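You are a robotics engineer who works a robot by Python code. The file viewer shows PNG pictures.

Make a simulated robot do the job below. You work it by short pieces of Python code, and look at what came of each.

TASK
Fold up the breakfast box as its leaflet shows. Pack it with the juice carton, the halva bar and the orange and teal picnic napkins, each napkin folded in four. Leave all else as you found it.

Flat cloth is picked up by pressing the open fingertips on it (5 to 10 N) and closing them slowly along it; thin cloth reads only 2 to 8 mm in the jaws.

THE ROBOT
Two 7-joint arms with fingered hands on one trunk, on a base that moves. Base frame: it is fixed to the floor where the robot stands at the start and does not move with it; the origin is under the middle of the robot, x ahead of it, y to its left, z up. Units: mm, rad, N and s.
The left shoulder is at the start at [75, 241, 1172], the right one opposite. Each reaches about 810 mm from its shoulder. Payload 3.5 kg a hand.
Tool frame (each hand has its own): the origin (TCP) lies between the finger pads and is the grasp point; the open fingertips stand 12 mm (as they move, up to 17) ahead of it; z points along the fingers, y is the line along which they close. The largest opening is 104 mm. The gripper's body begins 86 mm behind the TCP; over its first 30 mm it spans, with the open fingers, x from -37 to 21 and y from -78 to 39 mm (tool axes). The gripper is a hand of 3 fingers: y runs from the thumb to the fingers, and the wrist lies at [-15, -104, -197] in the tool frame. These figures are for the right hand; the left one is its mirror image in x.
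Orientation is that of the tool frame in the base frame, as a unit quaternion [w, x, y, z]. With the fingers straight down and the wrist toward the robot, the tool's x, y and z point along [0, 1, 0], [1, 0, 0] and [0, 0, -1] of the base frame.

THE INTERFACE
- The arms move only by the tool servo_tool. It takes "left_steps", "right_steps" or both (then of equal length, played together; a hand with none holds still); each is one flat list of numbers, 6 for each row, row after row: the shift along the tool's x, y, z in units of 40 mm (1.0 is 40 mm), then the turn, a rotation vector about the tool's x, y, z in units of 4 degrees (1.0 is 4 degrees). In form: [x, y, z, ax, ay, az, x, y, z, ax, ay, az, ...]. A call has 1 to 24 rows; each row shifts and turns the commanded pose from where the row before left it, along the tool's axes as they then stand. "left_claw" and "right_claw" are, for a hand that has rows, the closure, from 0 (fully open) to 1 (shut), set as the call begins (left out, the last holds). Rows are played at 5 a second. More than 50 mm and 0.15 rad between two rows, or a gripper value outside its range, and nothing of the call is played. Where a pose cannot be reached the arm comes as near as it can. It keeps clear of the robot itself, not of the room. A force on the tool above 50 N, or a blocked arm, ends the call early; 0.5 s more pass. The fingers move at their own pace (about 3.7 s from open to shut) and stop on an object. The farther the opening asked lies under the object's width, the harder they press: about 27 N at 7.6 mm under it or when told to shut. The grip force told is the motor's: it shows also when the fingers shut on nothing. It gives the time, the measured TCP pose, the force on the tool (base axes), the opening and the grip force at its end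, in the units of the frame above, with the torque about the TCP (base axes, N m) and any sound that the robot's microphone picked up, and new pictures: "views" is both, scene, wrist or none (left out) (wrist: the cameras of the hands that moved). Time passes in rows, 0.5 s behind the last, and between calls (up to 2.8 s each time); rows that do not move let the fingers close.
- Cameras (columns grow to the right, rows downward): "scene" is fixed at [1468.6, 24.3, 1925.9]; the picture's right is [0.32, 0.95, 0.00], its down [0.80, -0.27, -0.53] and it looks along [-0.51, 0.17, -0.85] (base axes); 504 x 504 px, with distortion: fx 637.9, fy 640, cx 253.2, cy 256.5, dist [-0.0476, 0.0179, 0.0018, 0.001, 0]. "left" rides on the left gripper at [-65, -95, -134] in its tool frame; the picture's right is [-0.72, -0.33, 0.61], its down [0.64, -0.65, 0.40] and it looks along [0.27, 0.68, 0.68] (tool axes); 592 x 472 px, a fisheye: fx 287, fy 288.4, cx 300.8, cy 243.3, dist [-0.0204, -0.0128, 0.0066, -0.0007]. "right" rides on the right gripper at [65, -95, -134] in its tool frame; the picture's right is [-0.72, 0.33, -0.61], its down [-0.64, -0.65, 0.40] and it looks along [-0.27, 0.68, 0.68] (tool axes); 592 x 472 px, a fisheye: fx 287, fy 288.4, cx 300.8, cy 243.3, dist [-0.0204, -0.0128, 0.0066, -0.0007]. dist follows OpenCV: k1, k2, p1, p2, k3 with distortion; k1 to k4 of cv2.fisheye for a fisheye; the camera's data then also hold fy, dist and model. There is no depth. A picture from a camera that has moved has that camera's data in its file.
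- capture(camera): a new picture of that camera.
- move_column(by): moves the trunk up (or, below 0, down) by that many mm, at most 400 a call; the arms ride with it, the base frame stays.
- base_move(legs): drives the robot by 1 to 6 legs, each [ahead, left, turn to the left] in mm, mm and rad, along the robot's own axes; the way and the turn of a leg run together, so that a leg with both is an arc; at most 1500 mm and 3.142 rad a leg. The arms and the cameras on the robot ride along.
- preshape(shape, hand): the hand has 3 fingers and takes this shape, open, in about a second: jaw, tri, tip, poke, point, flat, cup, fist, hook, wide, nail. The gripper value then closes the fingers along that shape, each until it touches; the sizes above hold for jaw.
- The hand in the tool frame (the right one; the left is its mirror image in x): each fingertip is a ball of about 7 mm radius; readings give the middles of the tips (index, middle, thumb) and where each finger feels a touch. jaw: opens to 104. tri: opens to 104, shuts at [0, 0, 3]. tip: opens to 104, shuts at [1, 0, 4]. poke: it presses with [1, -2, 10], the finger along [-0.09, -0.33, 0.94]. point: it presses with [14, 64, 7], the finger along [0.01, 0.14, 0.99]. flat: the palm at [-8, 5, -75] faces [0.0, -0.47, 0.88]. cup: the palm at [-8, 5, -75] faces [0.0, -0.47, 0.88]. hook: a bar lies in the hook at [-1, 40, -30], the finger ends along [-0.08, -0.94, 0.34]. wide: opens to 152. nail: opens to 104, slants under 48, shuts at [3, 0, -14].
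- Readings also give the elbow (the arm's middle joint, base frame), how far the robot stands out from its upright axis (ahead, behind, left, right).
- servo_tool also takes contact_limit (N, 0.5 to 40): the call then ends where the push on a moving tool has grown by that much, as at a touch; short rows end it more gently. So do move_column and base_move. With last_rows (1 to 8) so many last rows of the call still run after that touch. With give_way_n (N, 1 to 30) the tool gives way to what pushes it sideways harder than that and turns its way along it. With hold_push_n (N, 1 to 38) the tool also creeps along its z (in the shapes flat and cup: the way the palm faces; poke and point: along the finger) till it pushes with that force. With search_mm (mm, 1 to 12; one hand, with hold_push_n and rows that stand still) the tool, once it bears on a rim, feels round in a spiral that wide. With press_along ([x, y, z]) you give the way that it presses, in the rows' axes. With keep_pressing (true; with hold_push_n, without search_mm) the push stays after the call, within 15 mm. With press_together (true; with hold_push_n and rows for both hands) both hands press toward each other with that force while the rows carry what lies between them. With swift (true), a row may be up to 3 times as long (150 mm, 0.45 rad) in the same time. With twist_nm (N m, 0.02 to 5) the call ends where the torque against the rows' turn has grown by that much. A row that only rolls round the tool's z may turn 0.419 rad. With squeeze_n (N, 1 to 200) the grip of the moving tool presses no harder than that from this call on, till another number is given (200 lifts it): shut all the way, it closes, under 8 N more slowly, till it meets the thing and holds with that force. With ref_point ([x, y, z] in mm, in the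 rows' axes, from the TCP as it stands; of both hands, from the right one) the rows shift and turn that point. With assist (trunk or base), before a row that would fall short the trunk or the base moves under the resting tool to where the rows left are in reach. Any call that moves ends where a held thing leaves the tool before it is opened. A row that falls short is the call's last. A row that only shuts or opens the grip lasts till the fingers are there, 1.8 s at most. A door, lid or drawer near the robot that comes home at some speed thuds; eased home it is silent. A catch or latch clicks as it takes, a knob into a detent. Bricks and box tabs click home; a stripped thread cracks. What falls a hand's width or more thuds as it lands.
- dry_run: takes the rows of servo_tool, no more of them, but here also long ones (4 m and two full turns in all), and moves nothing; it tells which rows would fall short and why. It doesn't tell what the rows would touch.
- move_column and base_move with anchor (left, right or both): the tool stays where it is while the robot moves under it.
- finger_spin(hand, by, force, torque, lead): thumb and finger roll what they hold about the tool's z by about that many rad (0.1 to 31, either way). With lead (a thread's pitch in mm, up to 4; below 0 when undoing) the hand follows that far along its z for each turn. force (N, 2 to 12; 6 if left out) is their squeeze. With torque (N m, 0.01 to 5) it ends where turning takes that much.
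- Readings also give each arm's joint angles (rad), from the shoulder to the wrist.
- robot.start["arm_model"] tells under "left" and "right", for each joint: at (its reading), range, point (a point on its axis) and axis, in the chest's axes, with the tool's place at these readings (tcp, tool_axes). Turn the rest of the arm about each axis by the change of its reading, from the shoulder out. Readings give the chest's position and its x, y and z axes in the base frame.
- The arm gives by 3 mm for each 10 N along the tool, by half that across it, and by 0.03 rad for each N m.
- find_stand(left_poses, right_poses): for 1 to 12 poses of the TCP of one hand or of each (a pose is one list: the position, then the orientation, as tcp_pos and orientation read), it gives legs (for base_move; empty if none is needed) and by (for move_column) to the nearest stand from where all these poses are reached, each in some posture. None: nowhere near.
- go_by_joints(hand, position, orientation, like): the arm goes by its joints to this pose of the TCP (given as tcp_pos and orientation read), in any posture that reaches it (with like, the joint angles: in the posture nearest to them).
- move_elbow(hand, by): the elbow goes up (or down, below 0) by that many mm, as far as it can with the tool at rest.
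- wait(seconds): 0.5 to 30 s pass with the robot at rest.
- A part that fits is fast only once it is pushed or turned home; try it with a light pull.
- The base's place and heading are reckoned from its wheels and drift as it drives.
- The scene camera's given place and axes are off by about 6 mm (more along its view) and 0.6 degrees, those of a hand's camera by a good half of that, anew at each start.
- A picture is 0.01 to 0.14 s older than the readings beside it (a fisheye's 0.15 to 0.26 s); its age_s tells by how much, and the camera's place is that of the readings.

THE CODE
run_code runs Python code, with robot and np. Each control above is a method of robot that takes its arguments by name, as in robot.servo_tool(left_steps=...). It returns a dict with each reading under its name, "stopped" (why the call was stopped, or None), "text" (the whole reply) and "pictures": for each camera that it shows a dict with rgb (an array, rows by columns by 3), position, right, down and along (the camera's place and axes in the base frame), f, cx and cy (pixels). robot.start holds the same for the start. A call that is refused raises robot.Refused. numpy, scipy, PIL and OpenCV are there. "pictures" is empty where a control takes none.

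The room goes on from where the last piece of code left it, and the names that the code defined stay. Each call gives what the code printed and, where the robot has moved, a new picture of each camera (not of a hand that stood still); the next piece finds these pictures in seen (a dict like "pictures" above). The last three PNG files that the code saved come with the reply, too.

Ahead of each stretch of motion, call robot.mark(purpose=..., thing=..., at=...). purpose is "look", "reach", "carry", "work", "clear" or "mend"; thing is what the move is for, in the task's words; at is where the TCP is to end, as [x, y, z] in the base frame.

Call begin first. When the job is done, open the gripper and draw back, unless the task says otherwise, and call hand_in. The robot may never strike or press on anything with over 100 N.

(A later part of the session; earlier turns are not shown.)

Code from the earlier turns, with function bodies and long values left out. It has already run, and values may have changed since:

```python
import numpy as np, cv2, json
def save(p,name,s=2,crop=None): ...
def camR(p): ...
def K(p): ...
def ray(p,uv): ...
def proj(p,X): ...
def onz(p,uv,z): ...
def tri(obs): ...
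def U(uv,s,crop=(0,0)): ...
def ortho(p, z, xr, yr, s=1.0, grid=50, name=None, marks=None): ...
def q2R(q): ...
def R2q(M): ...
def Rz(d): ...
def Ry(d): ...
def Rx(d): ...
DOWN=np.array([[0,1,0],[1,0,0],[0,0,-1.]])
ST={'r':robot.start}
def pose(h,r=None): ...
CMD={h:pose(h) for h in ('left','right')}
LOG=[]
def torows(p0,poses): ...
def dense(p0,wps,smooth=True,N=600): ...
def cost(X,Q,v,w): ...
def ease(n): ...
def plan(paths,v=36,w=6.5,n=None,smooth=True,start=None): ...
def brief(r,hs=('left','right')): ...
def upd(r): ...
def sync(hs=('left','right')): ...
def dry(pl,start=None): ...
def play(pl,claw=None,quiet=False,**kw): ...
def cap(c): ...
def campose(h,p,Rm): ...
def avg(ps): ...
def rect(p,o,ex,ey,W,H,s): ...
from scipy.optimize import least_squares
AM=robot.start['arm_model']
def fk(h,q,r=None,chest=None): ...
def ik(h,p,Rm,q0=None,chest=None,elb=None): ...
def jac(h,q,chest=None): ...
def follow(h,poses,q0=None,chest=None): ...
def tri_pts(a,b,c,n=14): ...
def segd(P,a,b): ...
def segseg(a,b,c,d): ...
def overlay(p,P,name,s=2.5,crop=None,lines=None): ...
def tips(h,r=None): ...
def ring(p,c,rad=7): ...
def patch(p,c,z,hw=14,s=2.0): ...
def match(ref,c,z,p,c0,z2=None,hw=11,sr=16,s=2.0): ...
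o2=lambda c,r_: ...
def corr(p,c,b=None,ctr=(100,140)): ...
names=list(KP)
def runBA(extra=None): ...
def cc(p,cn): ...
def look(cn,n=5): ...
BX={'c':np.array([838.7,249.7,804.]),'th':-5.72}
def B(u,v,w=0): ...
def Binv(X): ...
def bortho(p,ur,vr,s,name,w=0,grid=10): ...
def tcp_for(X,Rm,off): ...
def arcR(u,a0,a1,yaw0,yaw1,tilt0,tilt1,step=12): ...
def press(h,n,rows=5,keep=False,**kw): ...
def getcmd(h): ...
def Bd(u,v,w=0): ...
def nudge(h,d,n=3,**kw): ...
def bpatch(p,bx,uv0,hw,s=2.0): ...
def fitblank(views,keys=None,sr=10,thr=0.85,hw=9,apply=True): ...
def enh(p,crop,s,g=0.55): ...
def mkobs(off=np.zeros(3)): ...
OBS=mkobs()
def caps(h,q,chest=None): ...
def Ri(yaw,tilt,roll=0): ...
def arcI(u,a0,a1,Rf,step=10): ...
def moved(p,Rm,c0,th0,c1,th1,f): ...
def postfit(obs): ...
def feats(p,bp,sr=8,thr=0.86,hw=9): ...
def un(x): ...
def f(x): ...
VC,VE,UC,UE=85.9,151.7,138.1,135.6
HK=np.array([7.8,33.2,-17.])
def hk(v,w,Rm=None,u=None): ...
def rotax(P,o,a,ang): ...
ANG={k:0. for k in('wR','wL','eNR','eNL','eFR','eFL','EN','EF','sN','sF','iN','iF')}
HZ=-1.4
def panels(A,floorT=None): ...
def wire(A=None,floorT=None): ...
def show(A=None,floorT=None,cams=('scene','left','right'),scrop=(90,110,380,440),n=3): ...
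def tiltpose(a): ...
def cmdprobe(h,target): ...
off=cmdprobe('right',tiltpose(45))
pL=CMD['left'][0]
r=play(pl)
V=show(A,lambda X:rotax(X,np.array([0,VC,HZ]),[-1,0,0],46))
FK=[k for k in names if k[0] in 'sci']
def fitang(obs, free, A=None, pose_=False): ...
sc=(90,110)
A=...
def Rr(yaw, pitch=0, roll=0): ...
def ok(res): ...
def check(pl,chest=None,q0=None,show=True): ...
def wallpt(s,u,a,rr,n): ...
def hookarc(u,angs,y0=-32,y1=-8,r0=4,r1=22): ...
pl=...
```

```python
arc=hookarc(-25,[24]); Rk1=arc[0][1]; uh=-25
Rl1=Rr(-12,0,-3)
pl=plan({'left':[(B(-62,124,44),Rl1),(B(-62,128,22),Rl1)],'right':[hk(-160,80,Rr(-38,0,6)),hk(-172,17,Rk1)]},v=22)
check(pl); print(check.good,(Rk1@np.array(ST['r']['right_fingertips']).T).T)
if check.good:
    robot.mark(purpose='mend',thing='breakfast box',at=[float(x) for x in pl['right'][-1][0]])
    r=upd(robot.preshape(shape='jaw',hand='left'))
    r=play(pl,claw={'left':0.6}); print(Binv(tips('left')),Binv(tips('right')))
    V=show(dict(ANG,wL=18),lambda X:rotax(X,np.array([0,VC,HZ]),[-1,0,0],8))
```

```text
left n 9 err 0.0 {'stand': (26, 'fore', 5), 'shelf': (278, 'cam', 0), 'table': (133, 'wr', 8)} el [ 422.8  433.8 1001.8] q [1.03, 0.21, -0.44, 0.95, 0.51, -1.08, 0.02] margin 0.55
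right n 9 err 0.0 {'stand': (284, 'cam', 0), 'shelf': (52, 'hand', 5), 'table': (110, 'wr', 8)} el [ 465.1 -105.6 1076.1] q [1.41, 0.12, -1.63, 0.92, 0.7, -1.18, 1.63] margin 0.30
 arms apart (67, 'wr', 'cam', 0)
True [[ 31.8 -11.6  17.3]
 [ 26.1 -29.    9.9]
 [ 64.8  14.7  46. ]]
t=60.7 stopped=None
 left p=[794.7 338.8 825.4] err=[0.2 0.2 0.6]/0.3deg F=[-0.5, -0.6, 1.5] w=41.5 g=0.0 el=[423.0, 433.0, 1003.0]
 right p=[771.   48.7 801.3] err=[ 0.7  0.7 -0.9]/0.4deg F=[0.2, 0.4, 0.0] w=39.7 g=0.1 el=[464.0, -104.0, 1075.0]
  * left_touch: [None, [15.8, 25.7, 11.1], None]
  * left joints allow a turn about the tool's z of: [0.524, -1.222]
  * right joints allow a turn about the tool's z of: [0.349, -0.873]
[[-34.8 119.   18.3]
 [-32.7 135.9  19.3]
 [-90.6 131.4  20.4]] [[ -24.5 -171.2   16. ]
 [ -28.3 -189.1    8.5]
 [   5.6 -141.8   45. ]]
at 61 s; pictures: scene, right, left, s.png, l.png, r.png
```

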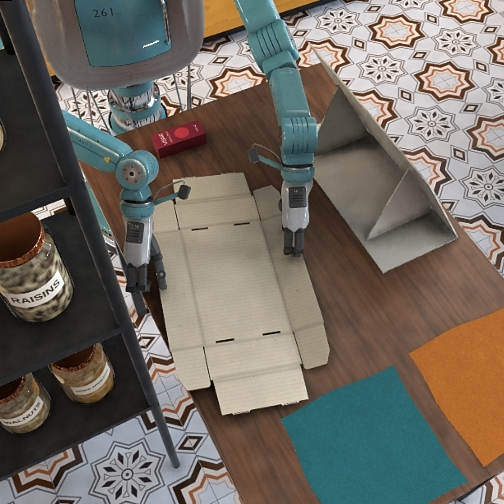

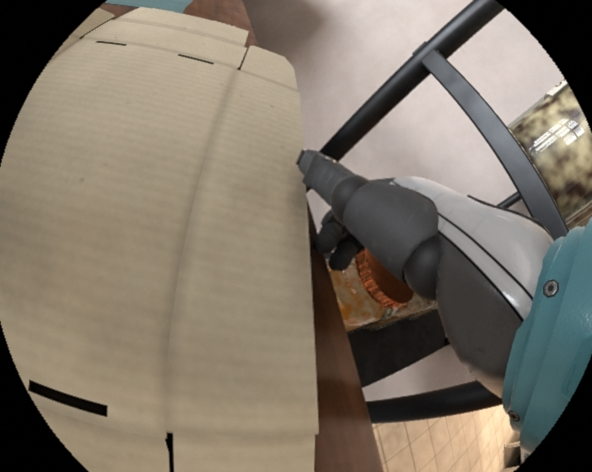

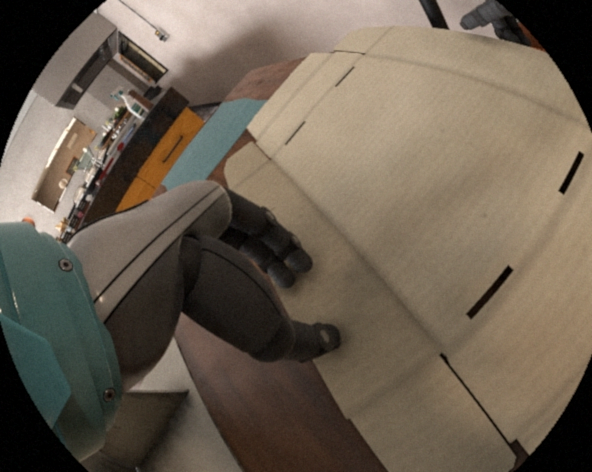

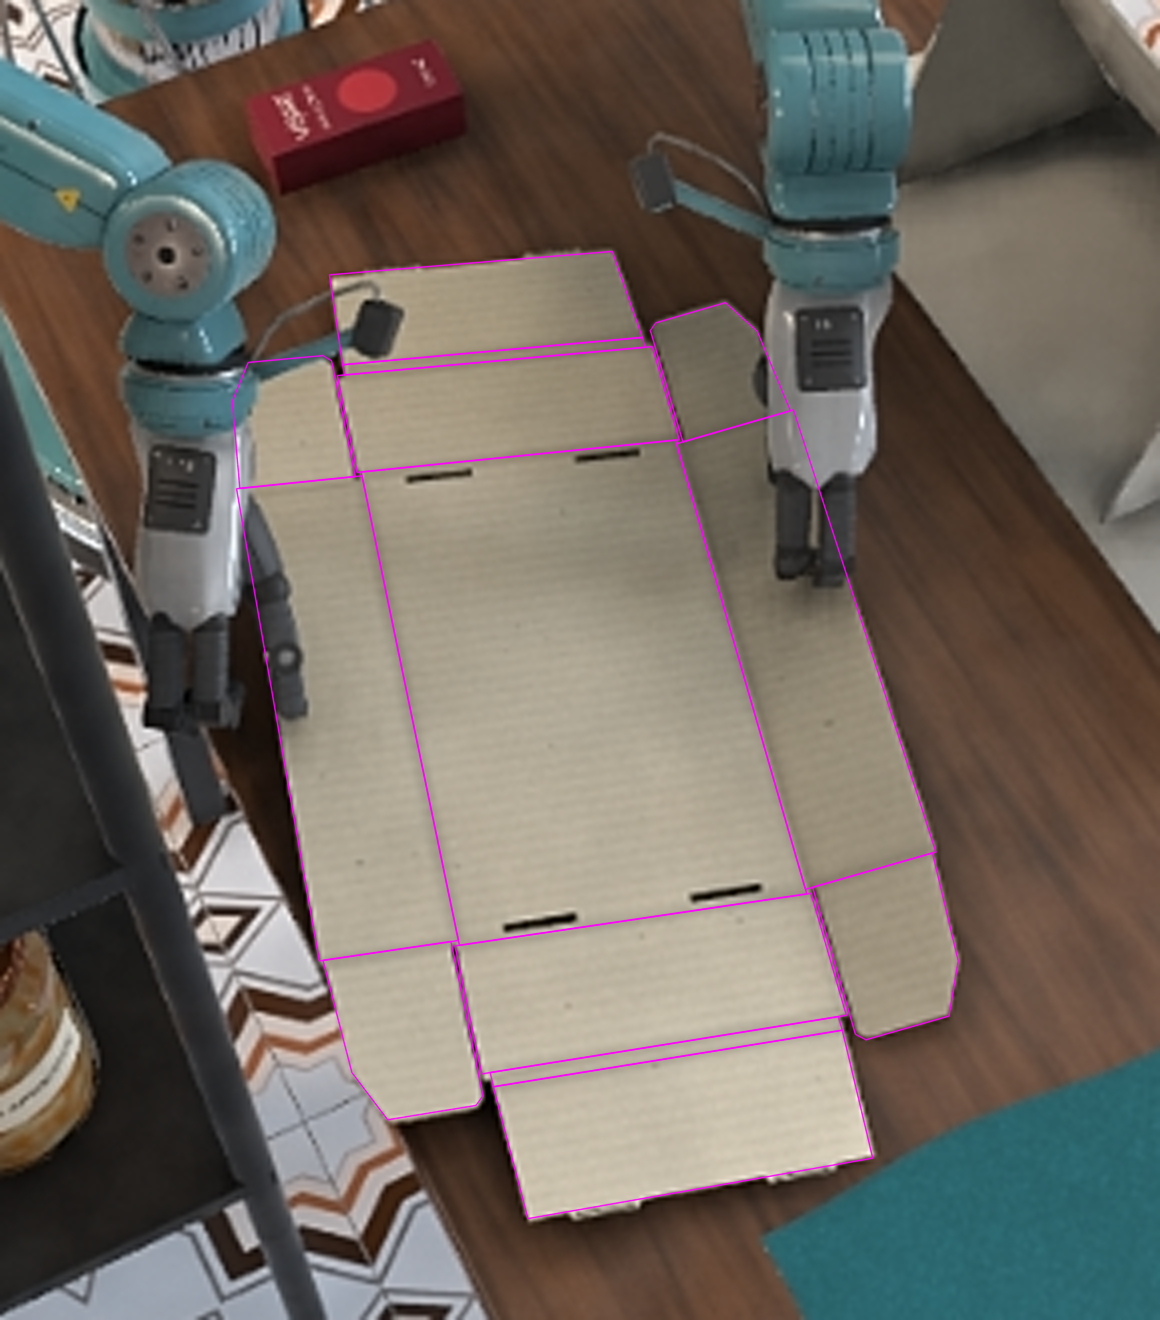

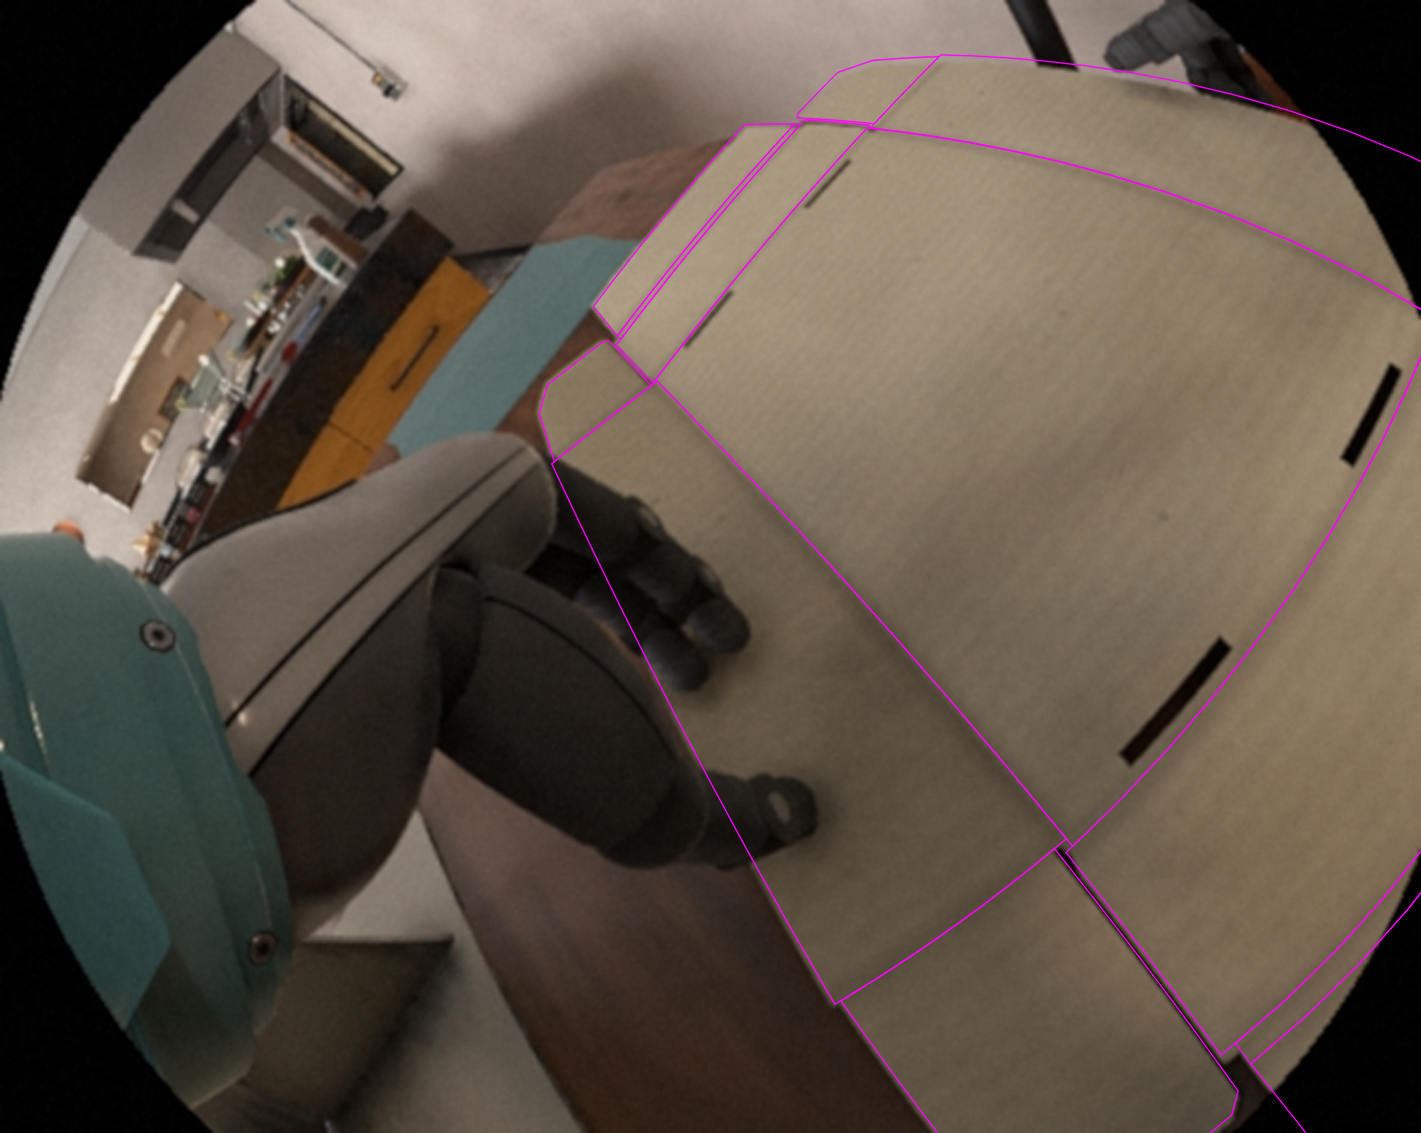

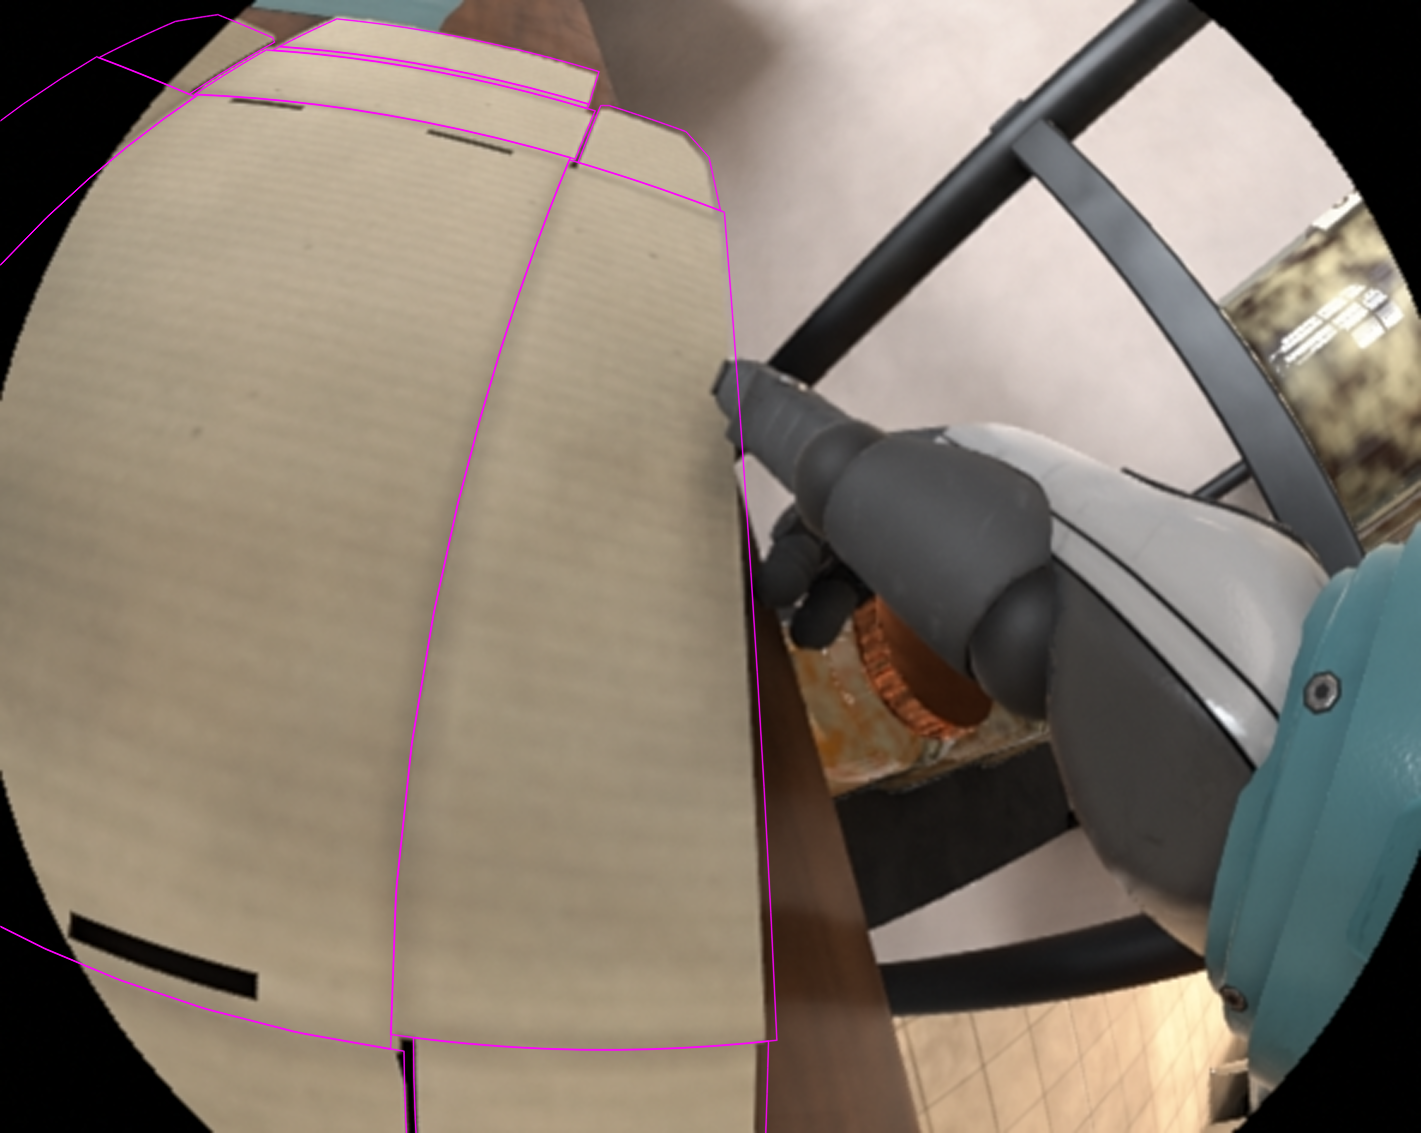

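```python
Rk2=Rr(-43,0,4)
pl=plan({'right':[hk(-158,16,Rr(-40,0,4)),hk(-143,16,Rk2)]},v=12)
qq=check(pl)
Rh=Rr(-30,0,-7)
pl2=plan({'left':[(B(-66,122,44),Rl1),(B(-90,60,42),Rr(-24,0,-6)),(B(-100,20,24),Rh)]},v=18)
check(pl2,q0=qq); g=check.good
check({'left':[(B(-100,20,10),Rh)]},q0=qq)
if g:
    robot.mark(purpose='reach',thing='breakfast box',at=[float(x) for x in pl['right'][-1][0]])
    r=play(pl)
    robot.mark(purpose='reach',thing='breakfast box',at=[float(x) for x in B(-100,20,10)])
    r=play(pl2,claw={'left':0.88}); print(Binv(tips('left')),Binv(tips('right')))
    V=show(dict(ANG,wL=25),lambda X:rotax(X,np.array([0,VC,HZ]),[-1,0,0],6.5))
```

```text
right n 5 err 0.0 {'stand': (303, 'cam', 4), 'shelf': (64, 'hand', 0), 'table': (109, 'wr', 1)} el [ 448.8   -1.6 1078.5] q [1.39, -0.23, -1.59, 0.38, 0.72, -1.18, 1.64] margin 0.18
 arms apart (71, 'cam', 'cam', 4)
left n 10 err 0.0 {'stand': (27, 'fore', 1), 'shelf': (246, 'hand', 9), 'table': (128, 'up', 9)} el [412.4 409.4 984.2] q [0.96, 0.13, -0.49, 1.1, 0.65, -1.17, -0.13] margin 0.53
 arms apart (14, 'hand', 'cam', 9)
left n 1 err 0.0 {'stand': (74, 'fore', 0), 'shelf': (248, 'hand', 0), 'table': (119, 'wr', 0)} el [410.2 406.7 981.1] q [0.95, 0.12, -0.48, 1.06, 0.64, -1.14, -0.16] margin 0.52
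 arms apart (22, 'hand', 'cam', 0)
t=62.2 stopped=None
 left p=[794.9 338.7 824.4] err=[ 0.4  0.1 -0.4]/0.3deg F=[-0.4, 0.6, 0.8] w=41.5 g=0.1 el=[423.0, 432.0, 1003.0]
 right p=[777.2  83.9 801.1] err=[ 1.1  0.8 -0.2]/0.5deg F=[-0.3, -0.7, -0.2] w=40.0 g=0.1 el=[449.0, -2.0, 1078.0]
  * right joints allow a turn about the tool's z of: [0.0, -1.222]
t=64.8 stopped=None
 left p=[746.3 234.9 826.8] err=[0.1 0.1 0. ]/0.2deg F=[0.0, 0.9, 0.3] w=12.4 g=0.0 el=[413.0, 409.0, 984.0]
 right p=[777.4  83.8 801. ] err=[ 1.3  0.7 -0.3]/0.6deg F=[-0.2, -0.6, -0.3] w=40.0 g=0.0 el=[449.0, -3.0, 1078.0]
  * left joints allow a turn about the tool's z of: [0.524, -0.524]
[[ -90.     9.1   21.4]
 [ -83.4   24.6   18.6]
 [-112.    25.6   20.7]] [[ -23.8 -141.9   15.6]
 [ -31.3 -158.7    8.3]
 [  11.9 -119.    44. ]]
at 65 s; pictures: scene, right, left, s.png, l.png, r.png
```

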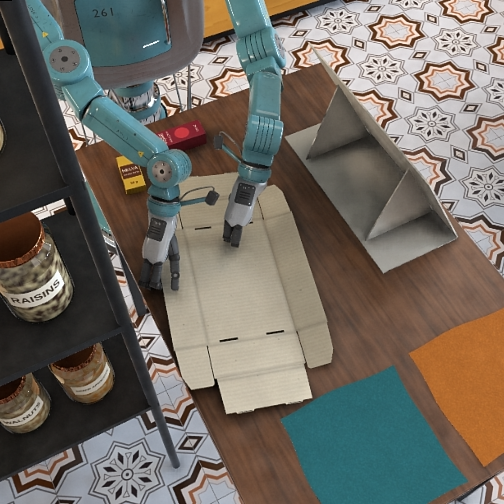

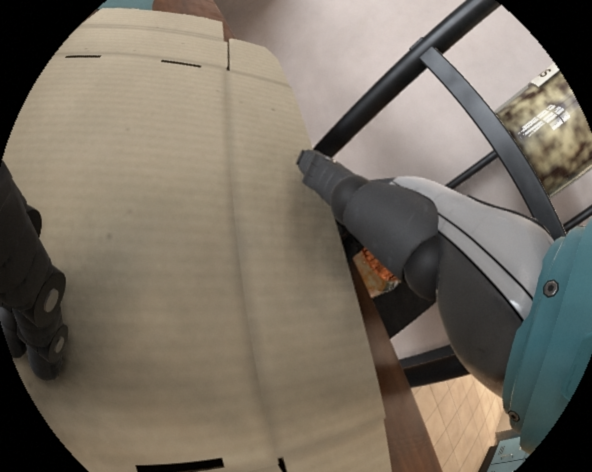

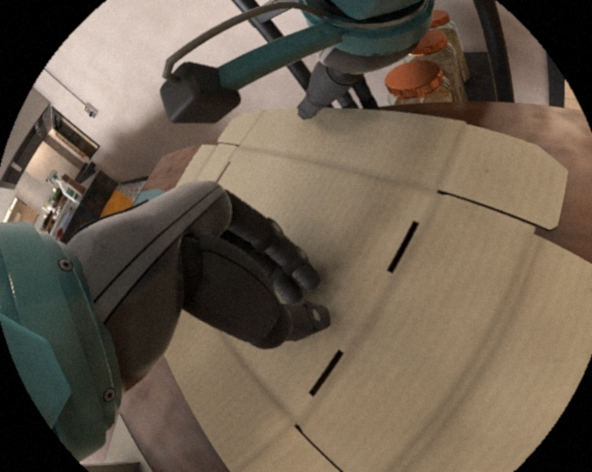

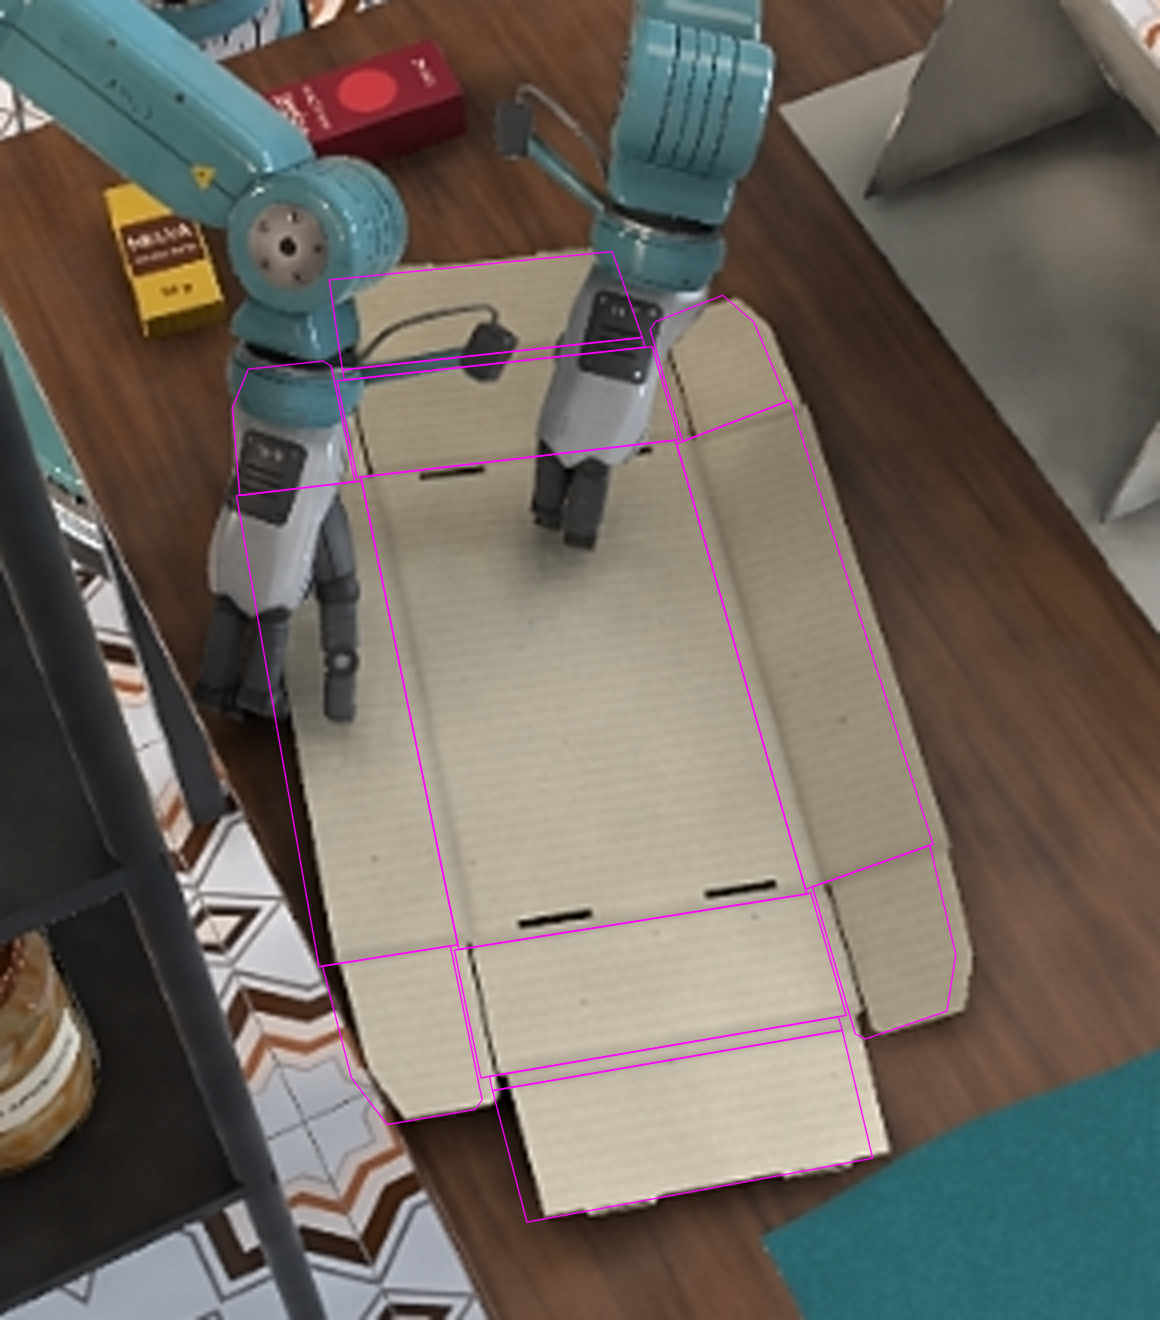

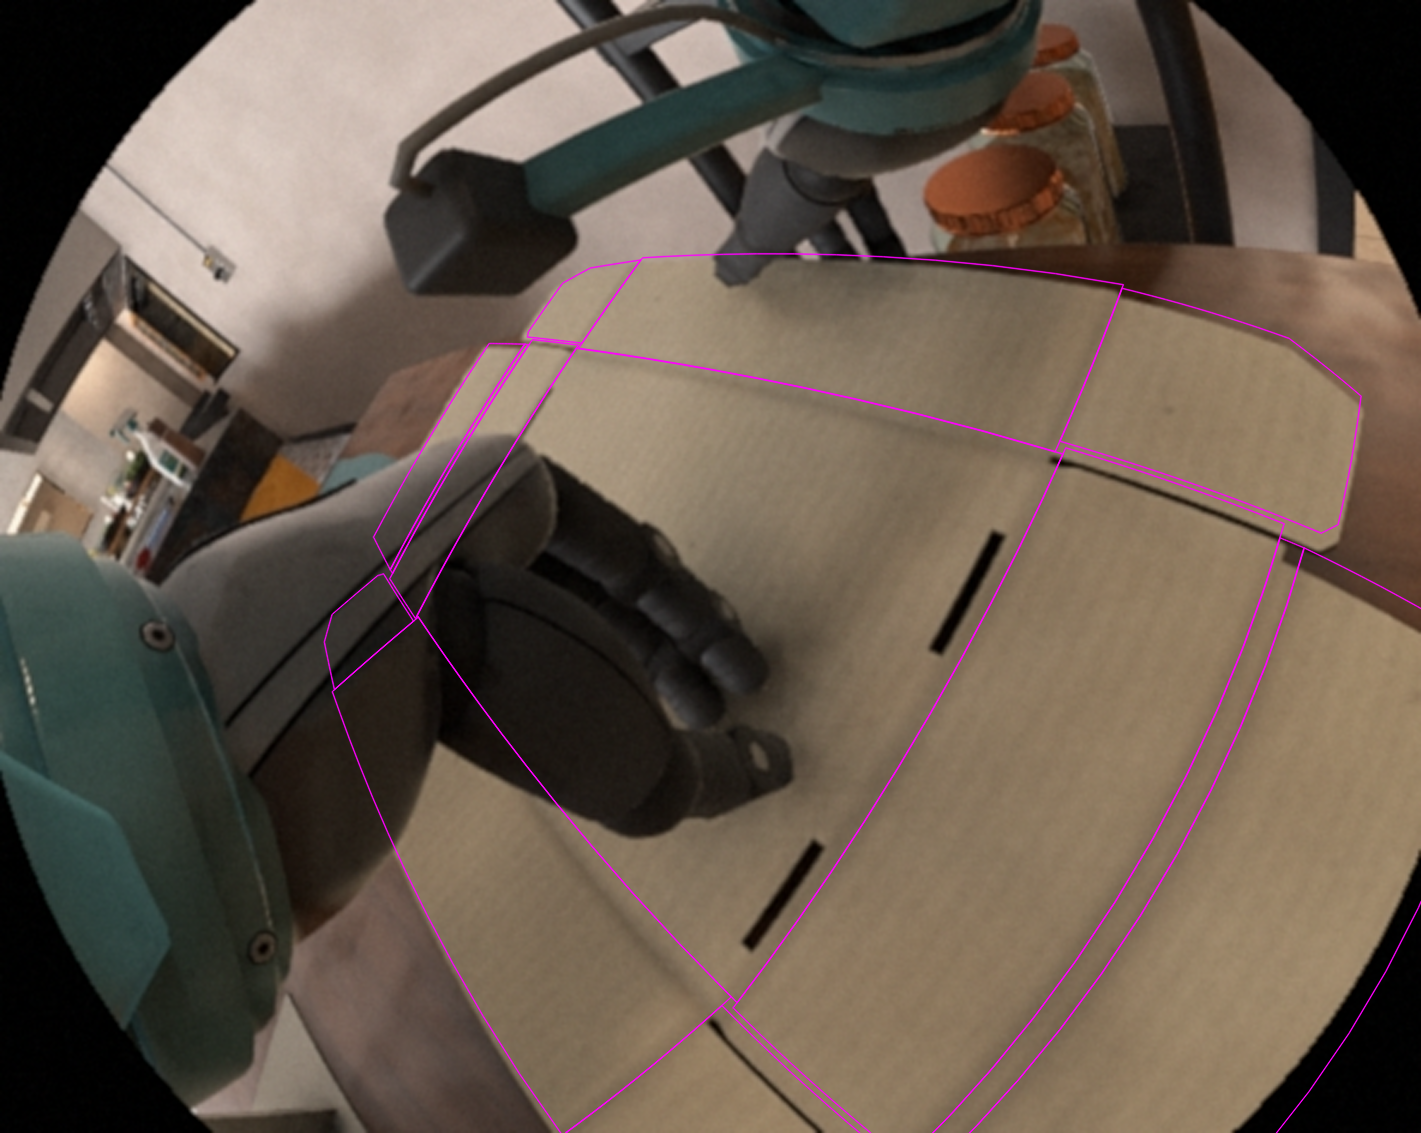

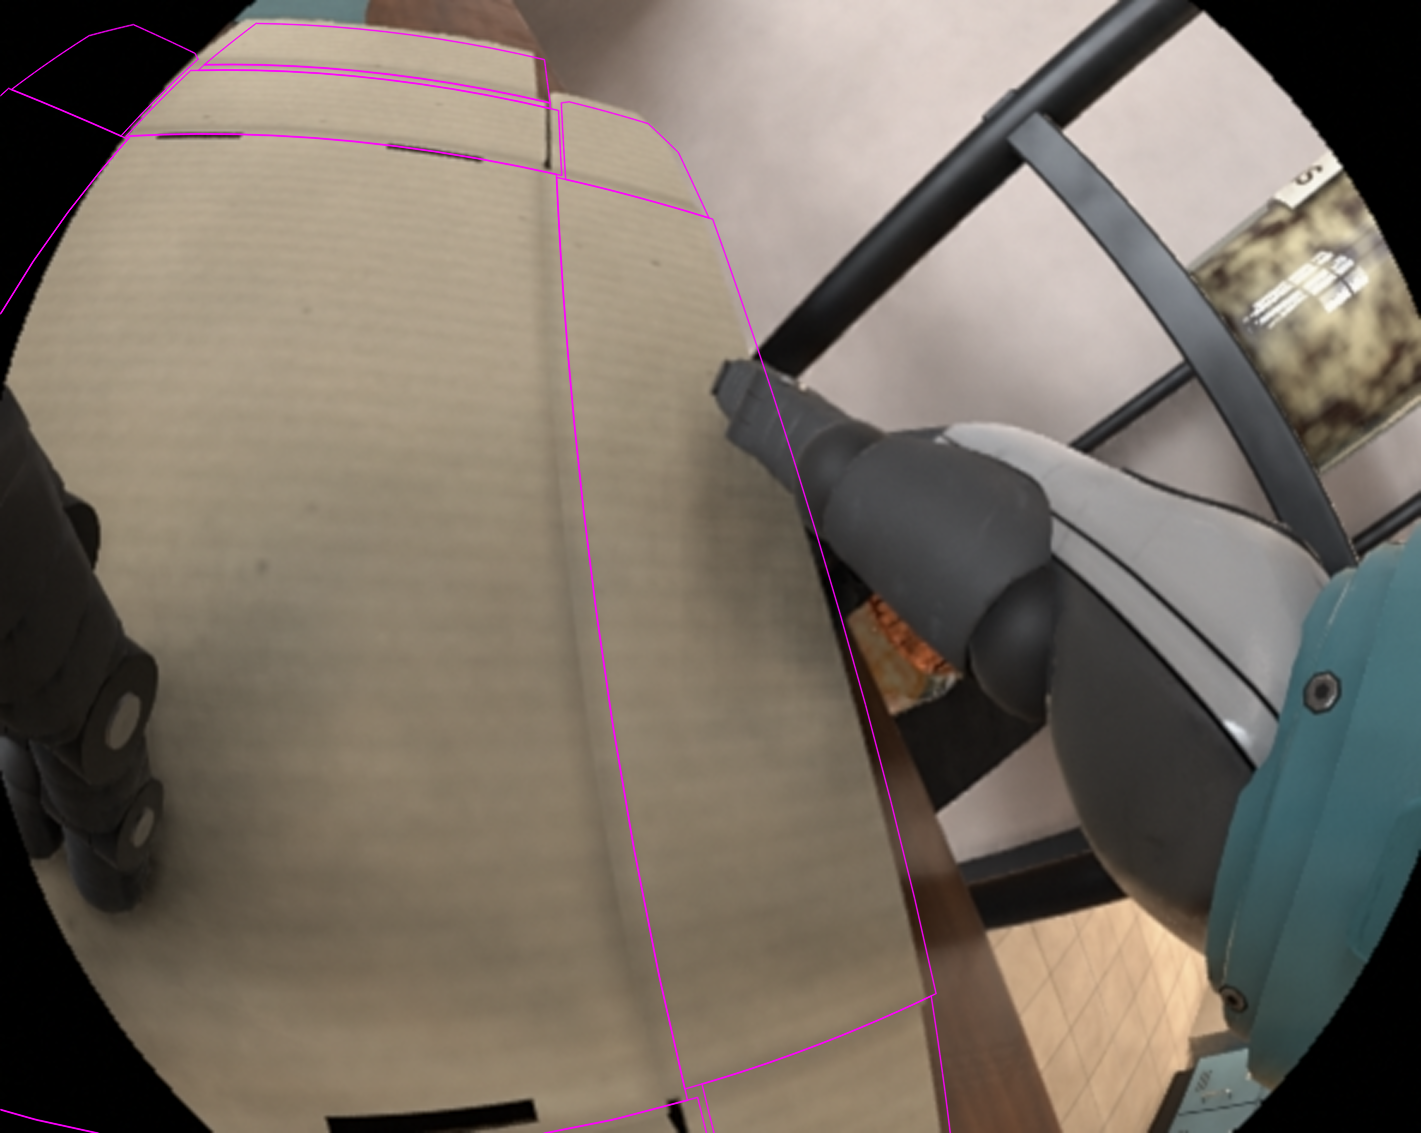

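```python
BX['c']=B(0,7,0)
robot.mark(purpose='work',thing='breakfast box',at=[float(x) for x in B(-100,13,10)])
pR=CMD['right'][0]
pl=plan({'left':[(CMD['left'][0]+[0,0,-20],None)],'right':[(pR+Bd(0,7,0),None)]},v=6)
r=play(pl)
r=press('left',28,rows=5,keep=True); print(Binv(tips('right')))
V=show(dict(ANG,wR=22))
fitblank(list(V.values()),keys=FK,sr=8)
```

```text
t=66.3 stopped=None
 left p=[748.1 233.5 816.7] err=[ 1.9 -1.3  9.9]/0.5deg F=[-2.6, 0.9, 17.2] w=13.0 g=0.1 el=[412.0, 406.0, 983.0]
 right p=[774.3  87.8 799.3] err=[-2.5 -2.2 -2. ]/0.3deg F=[2.6, -3.2, -5.2] w=40.0 g=0.1 el=[446.0, 7.0, 1079.0]
  * left_touch: [[-1.8, 13.8, 12.1], [14.8, 7.8, 9.9], [0.8, -17.1, 11.5]]
  * right_touch: [[11.2, 40.2, -23.1], None, None]
  * left joints allow a turn about the tool's z of: [0.524, -0.524]
  * right joints allow a turn about the tool's z of: [0.0, -1.222]
t=67.8 stopped=None
 left p=[748.  232.7 814.9] err=[ 1.8 -2.1  8.1]/0.6deg F=[-7.6, 3.4, 28.2] w=10.2 g=0.0 el=[412.0, 405.0, 983.0]
 right p=[773.4  87.9 800. ] err=[-3.4 -2.1 -1.3]/0.5deg F=[3.0, -2.9, -5.3] w=39.7 g=0.0 el=[446.0, 7.0, 1079.0]
  * left_mean force: [-6.12, 2.6, 25.46]
  * left_still pressing with: 28
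  * left_touch: [None, [14.6, 9.2, 10.9], [5.6, -16.4, 11.8]]
  * right_mean force: [3.14, -2.86, -5.66]
  * right_touch: [[10.9, 38.7, -23.0], None, None]
  * left joints allow a turn about the tool's z of: [0.524, -0.524]
[[ -28.5 -145.3   15.1]
 [ -35.6 -162.1    7. ]
 [   7.9 -122.7   42.5]]
fit n=24 [844.18, 212.53, -6.23] med res 0.39
at 68 s; pictures: scene, right, left, s.png, l.png, r.png
```

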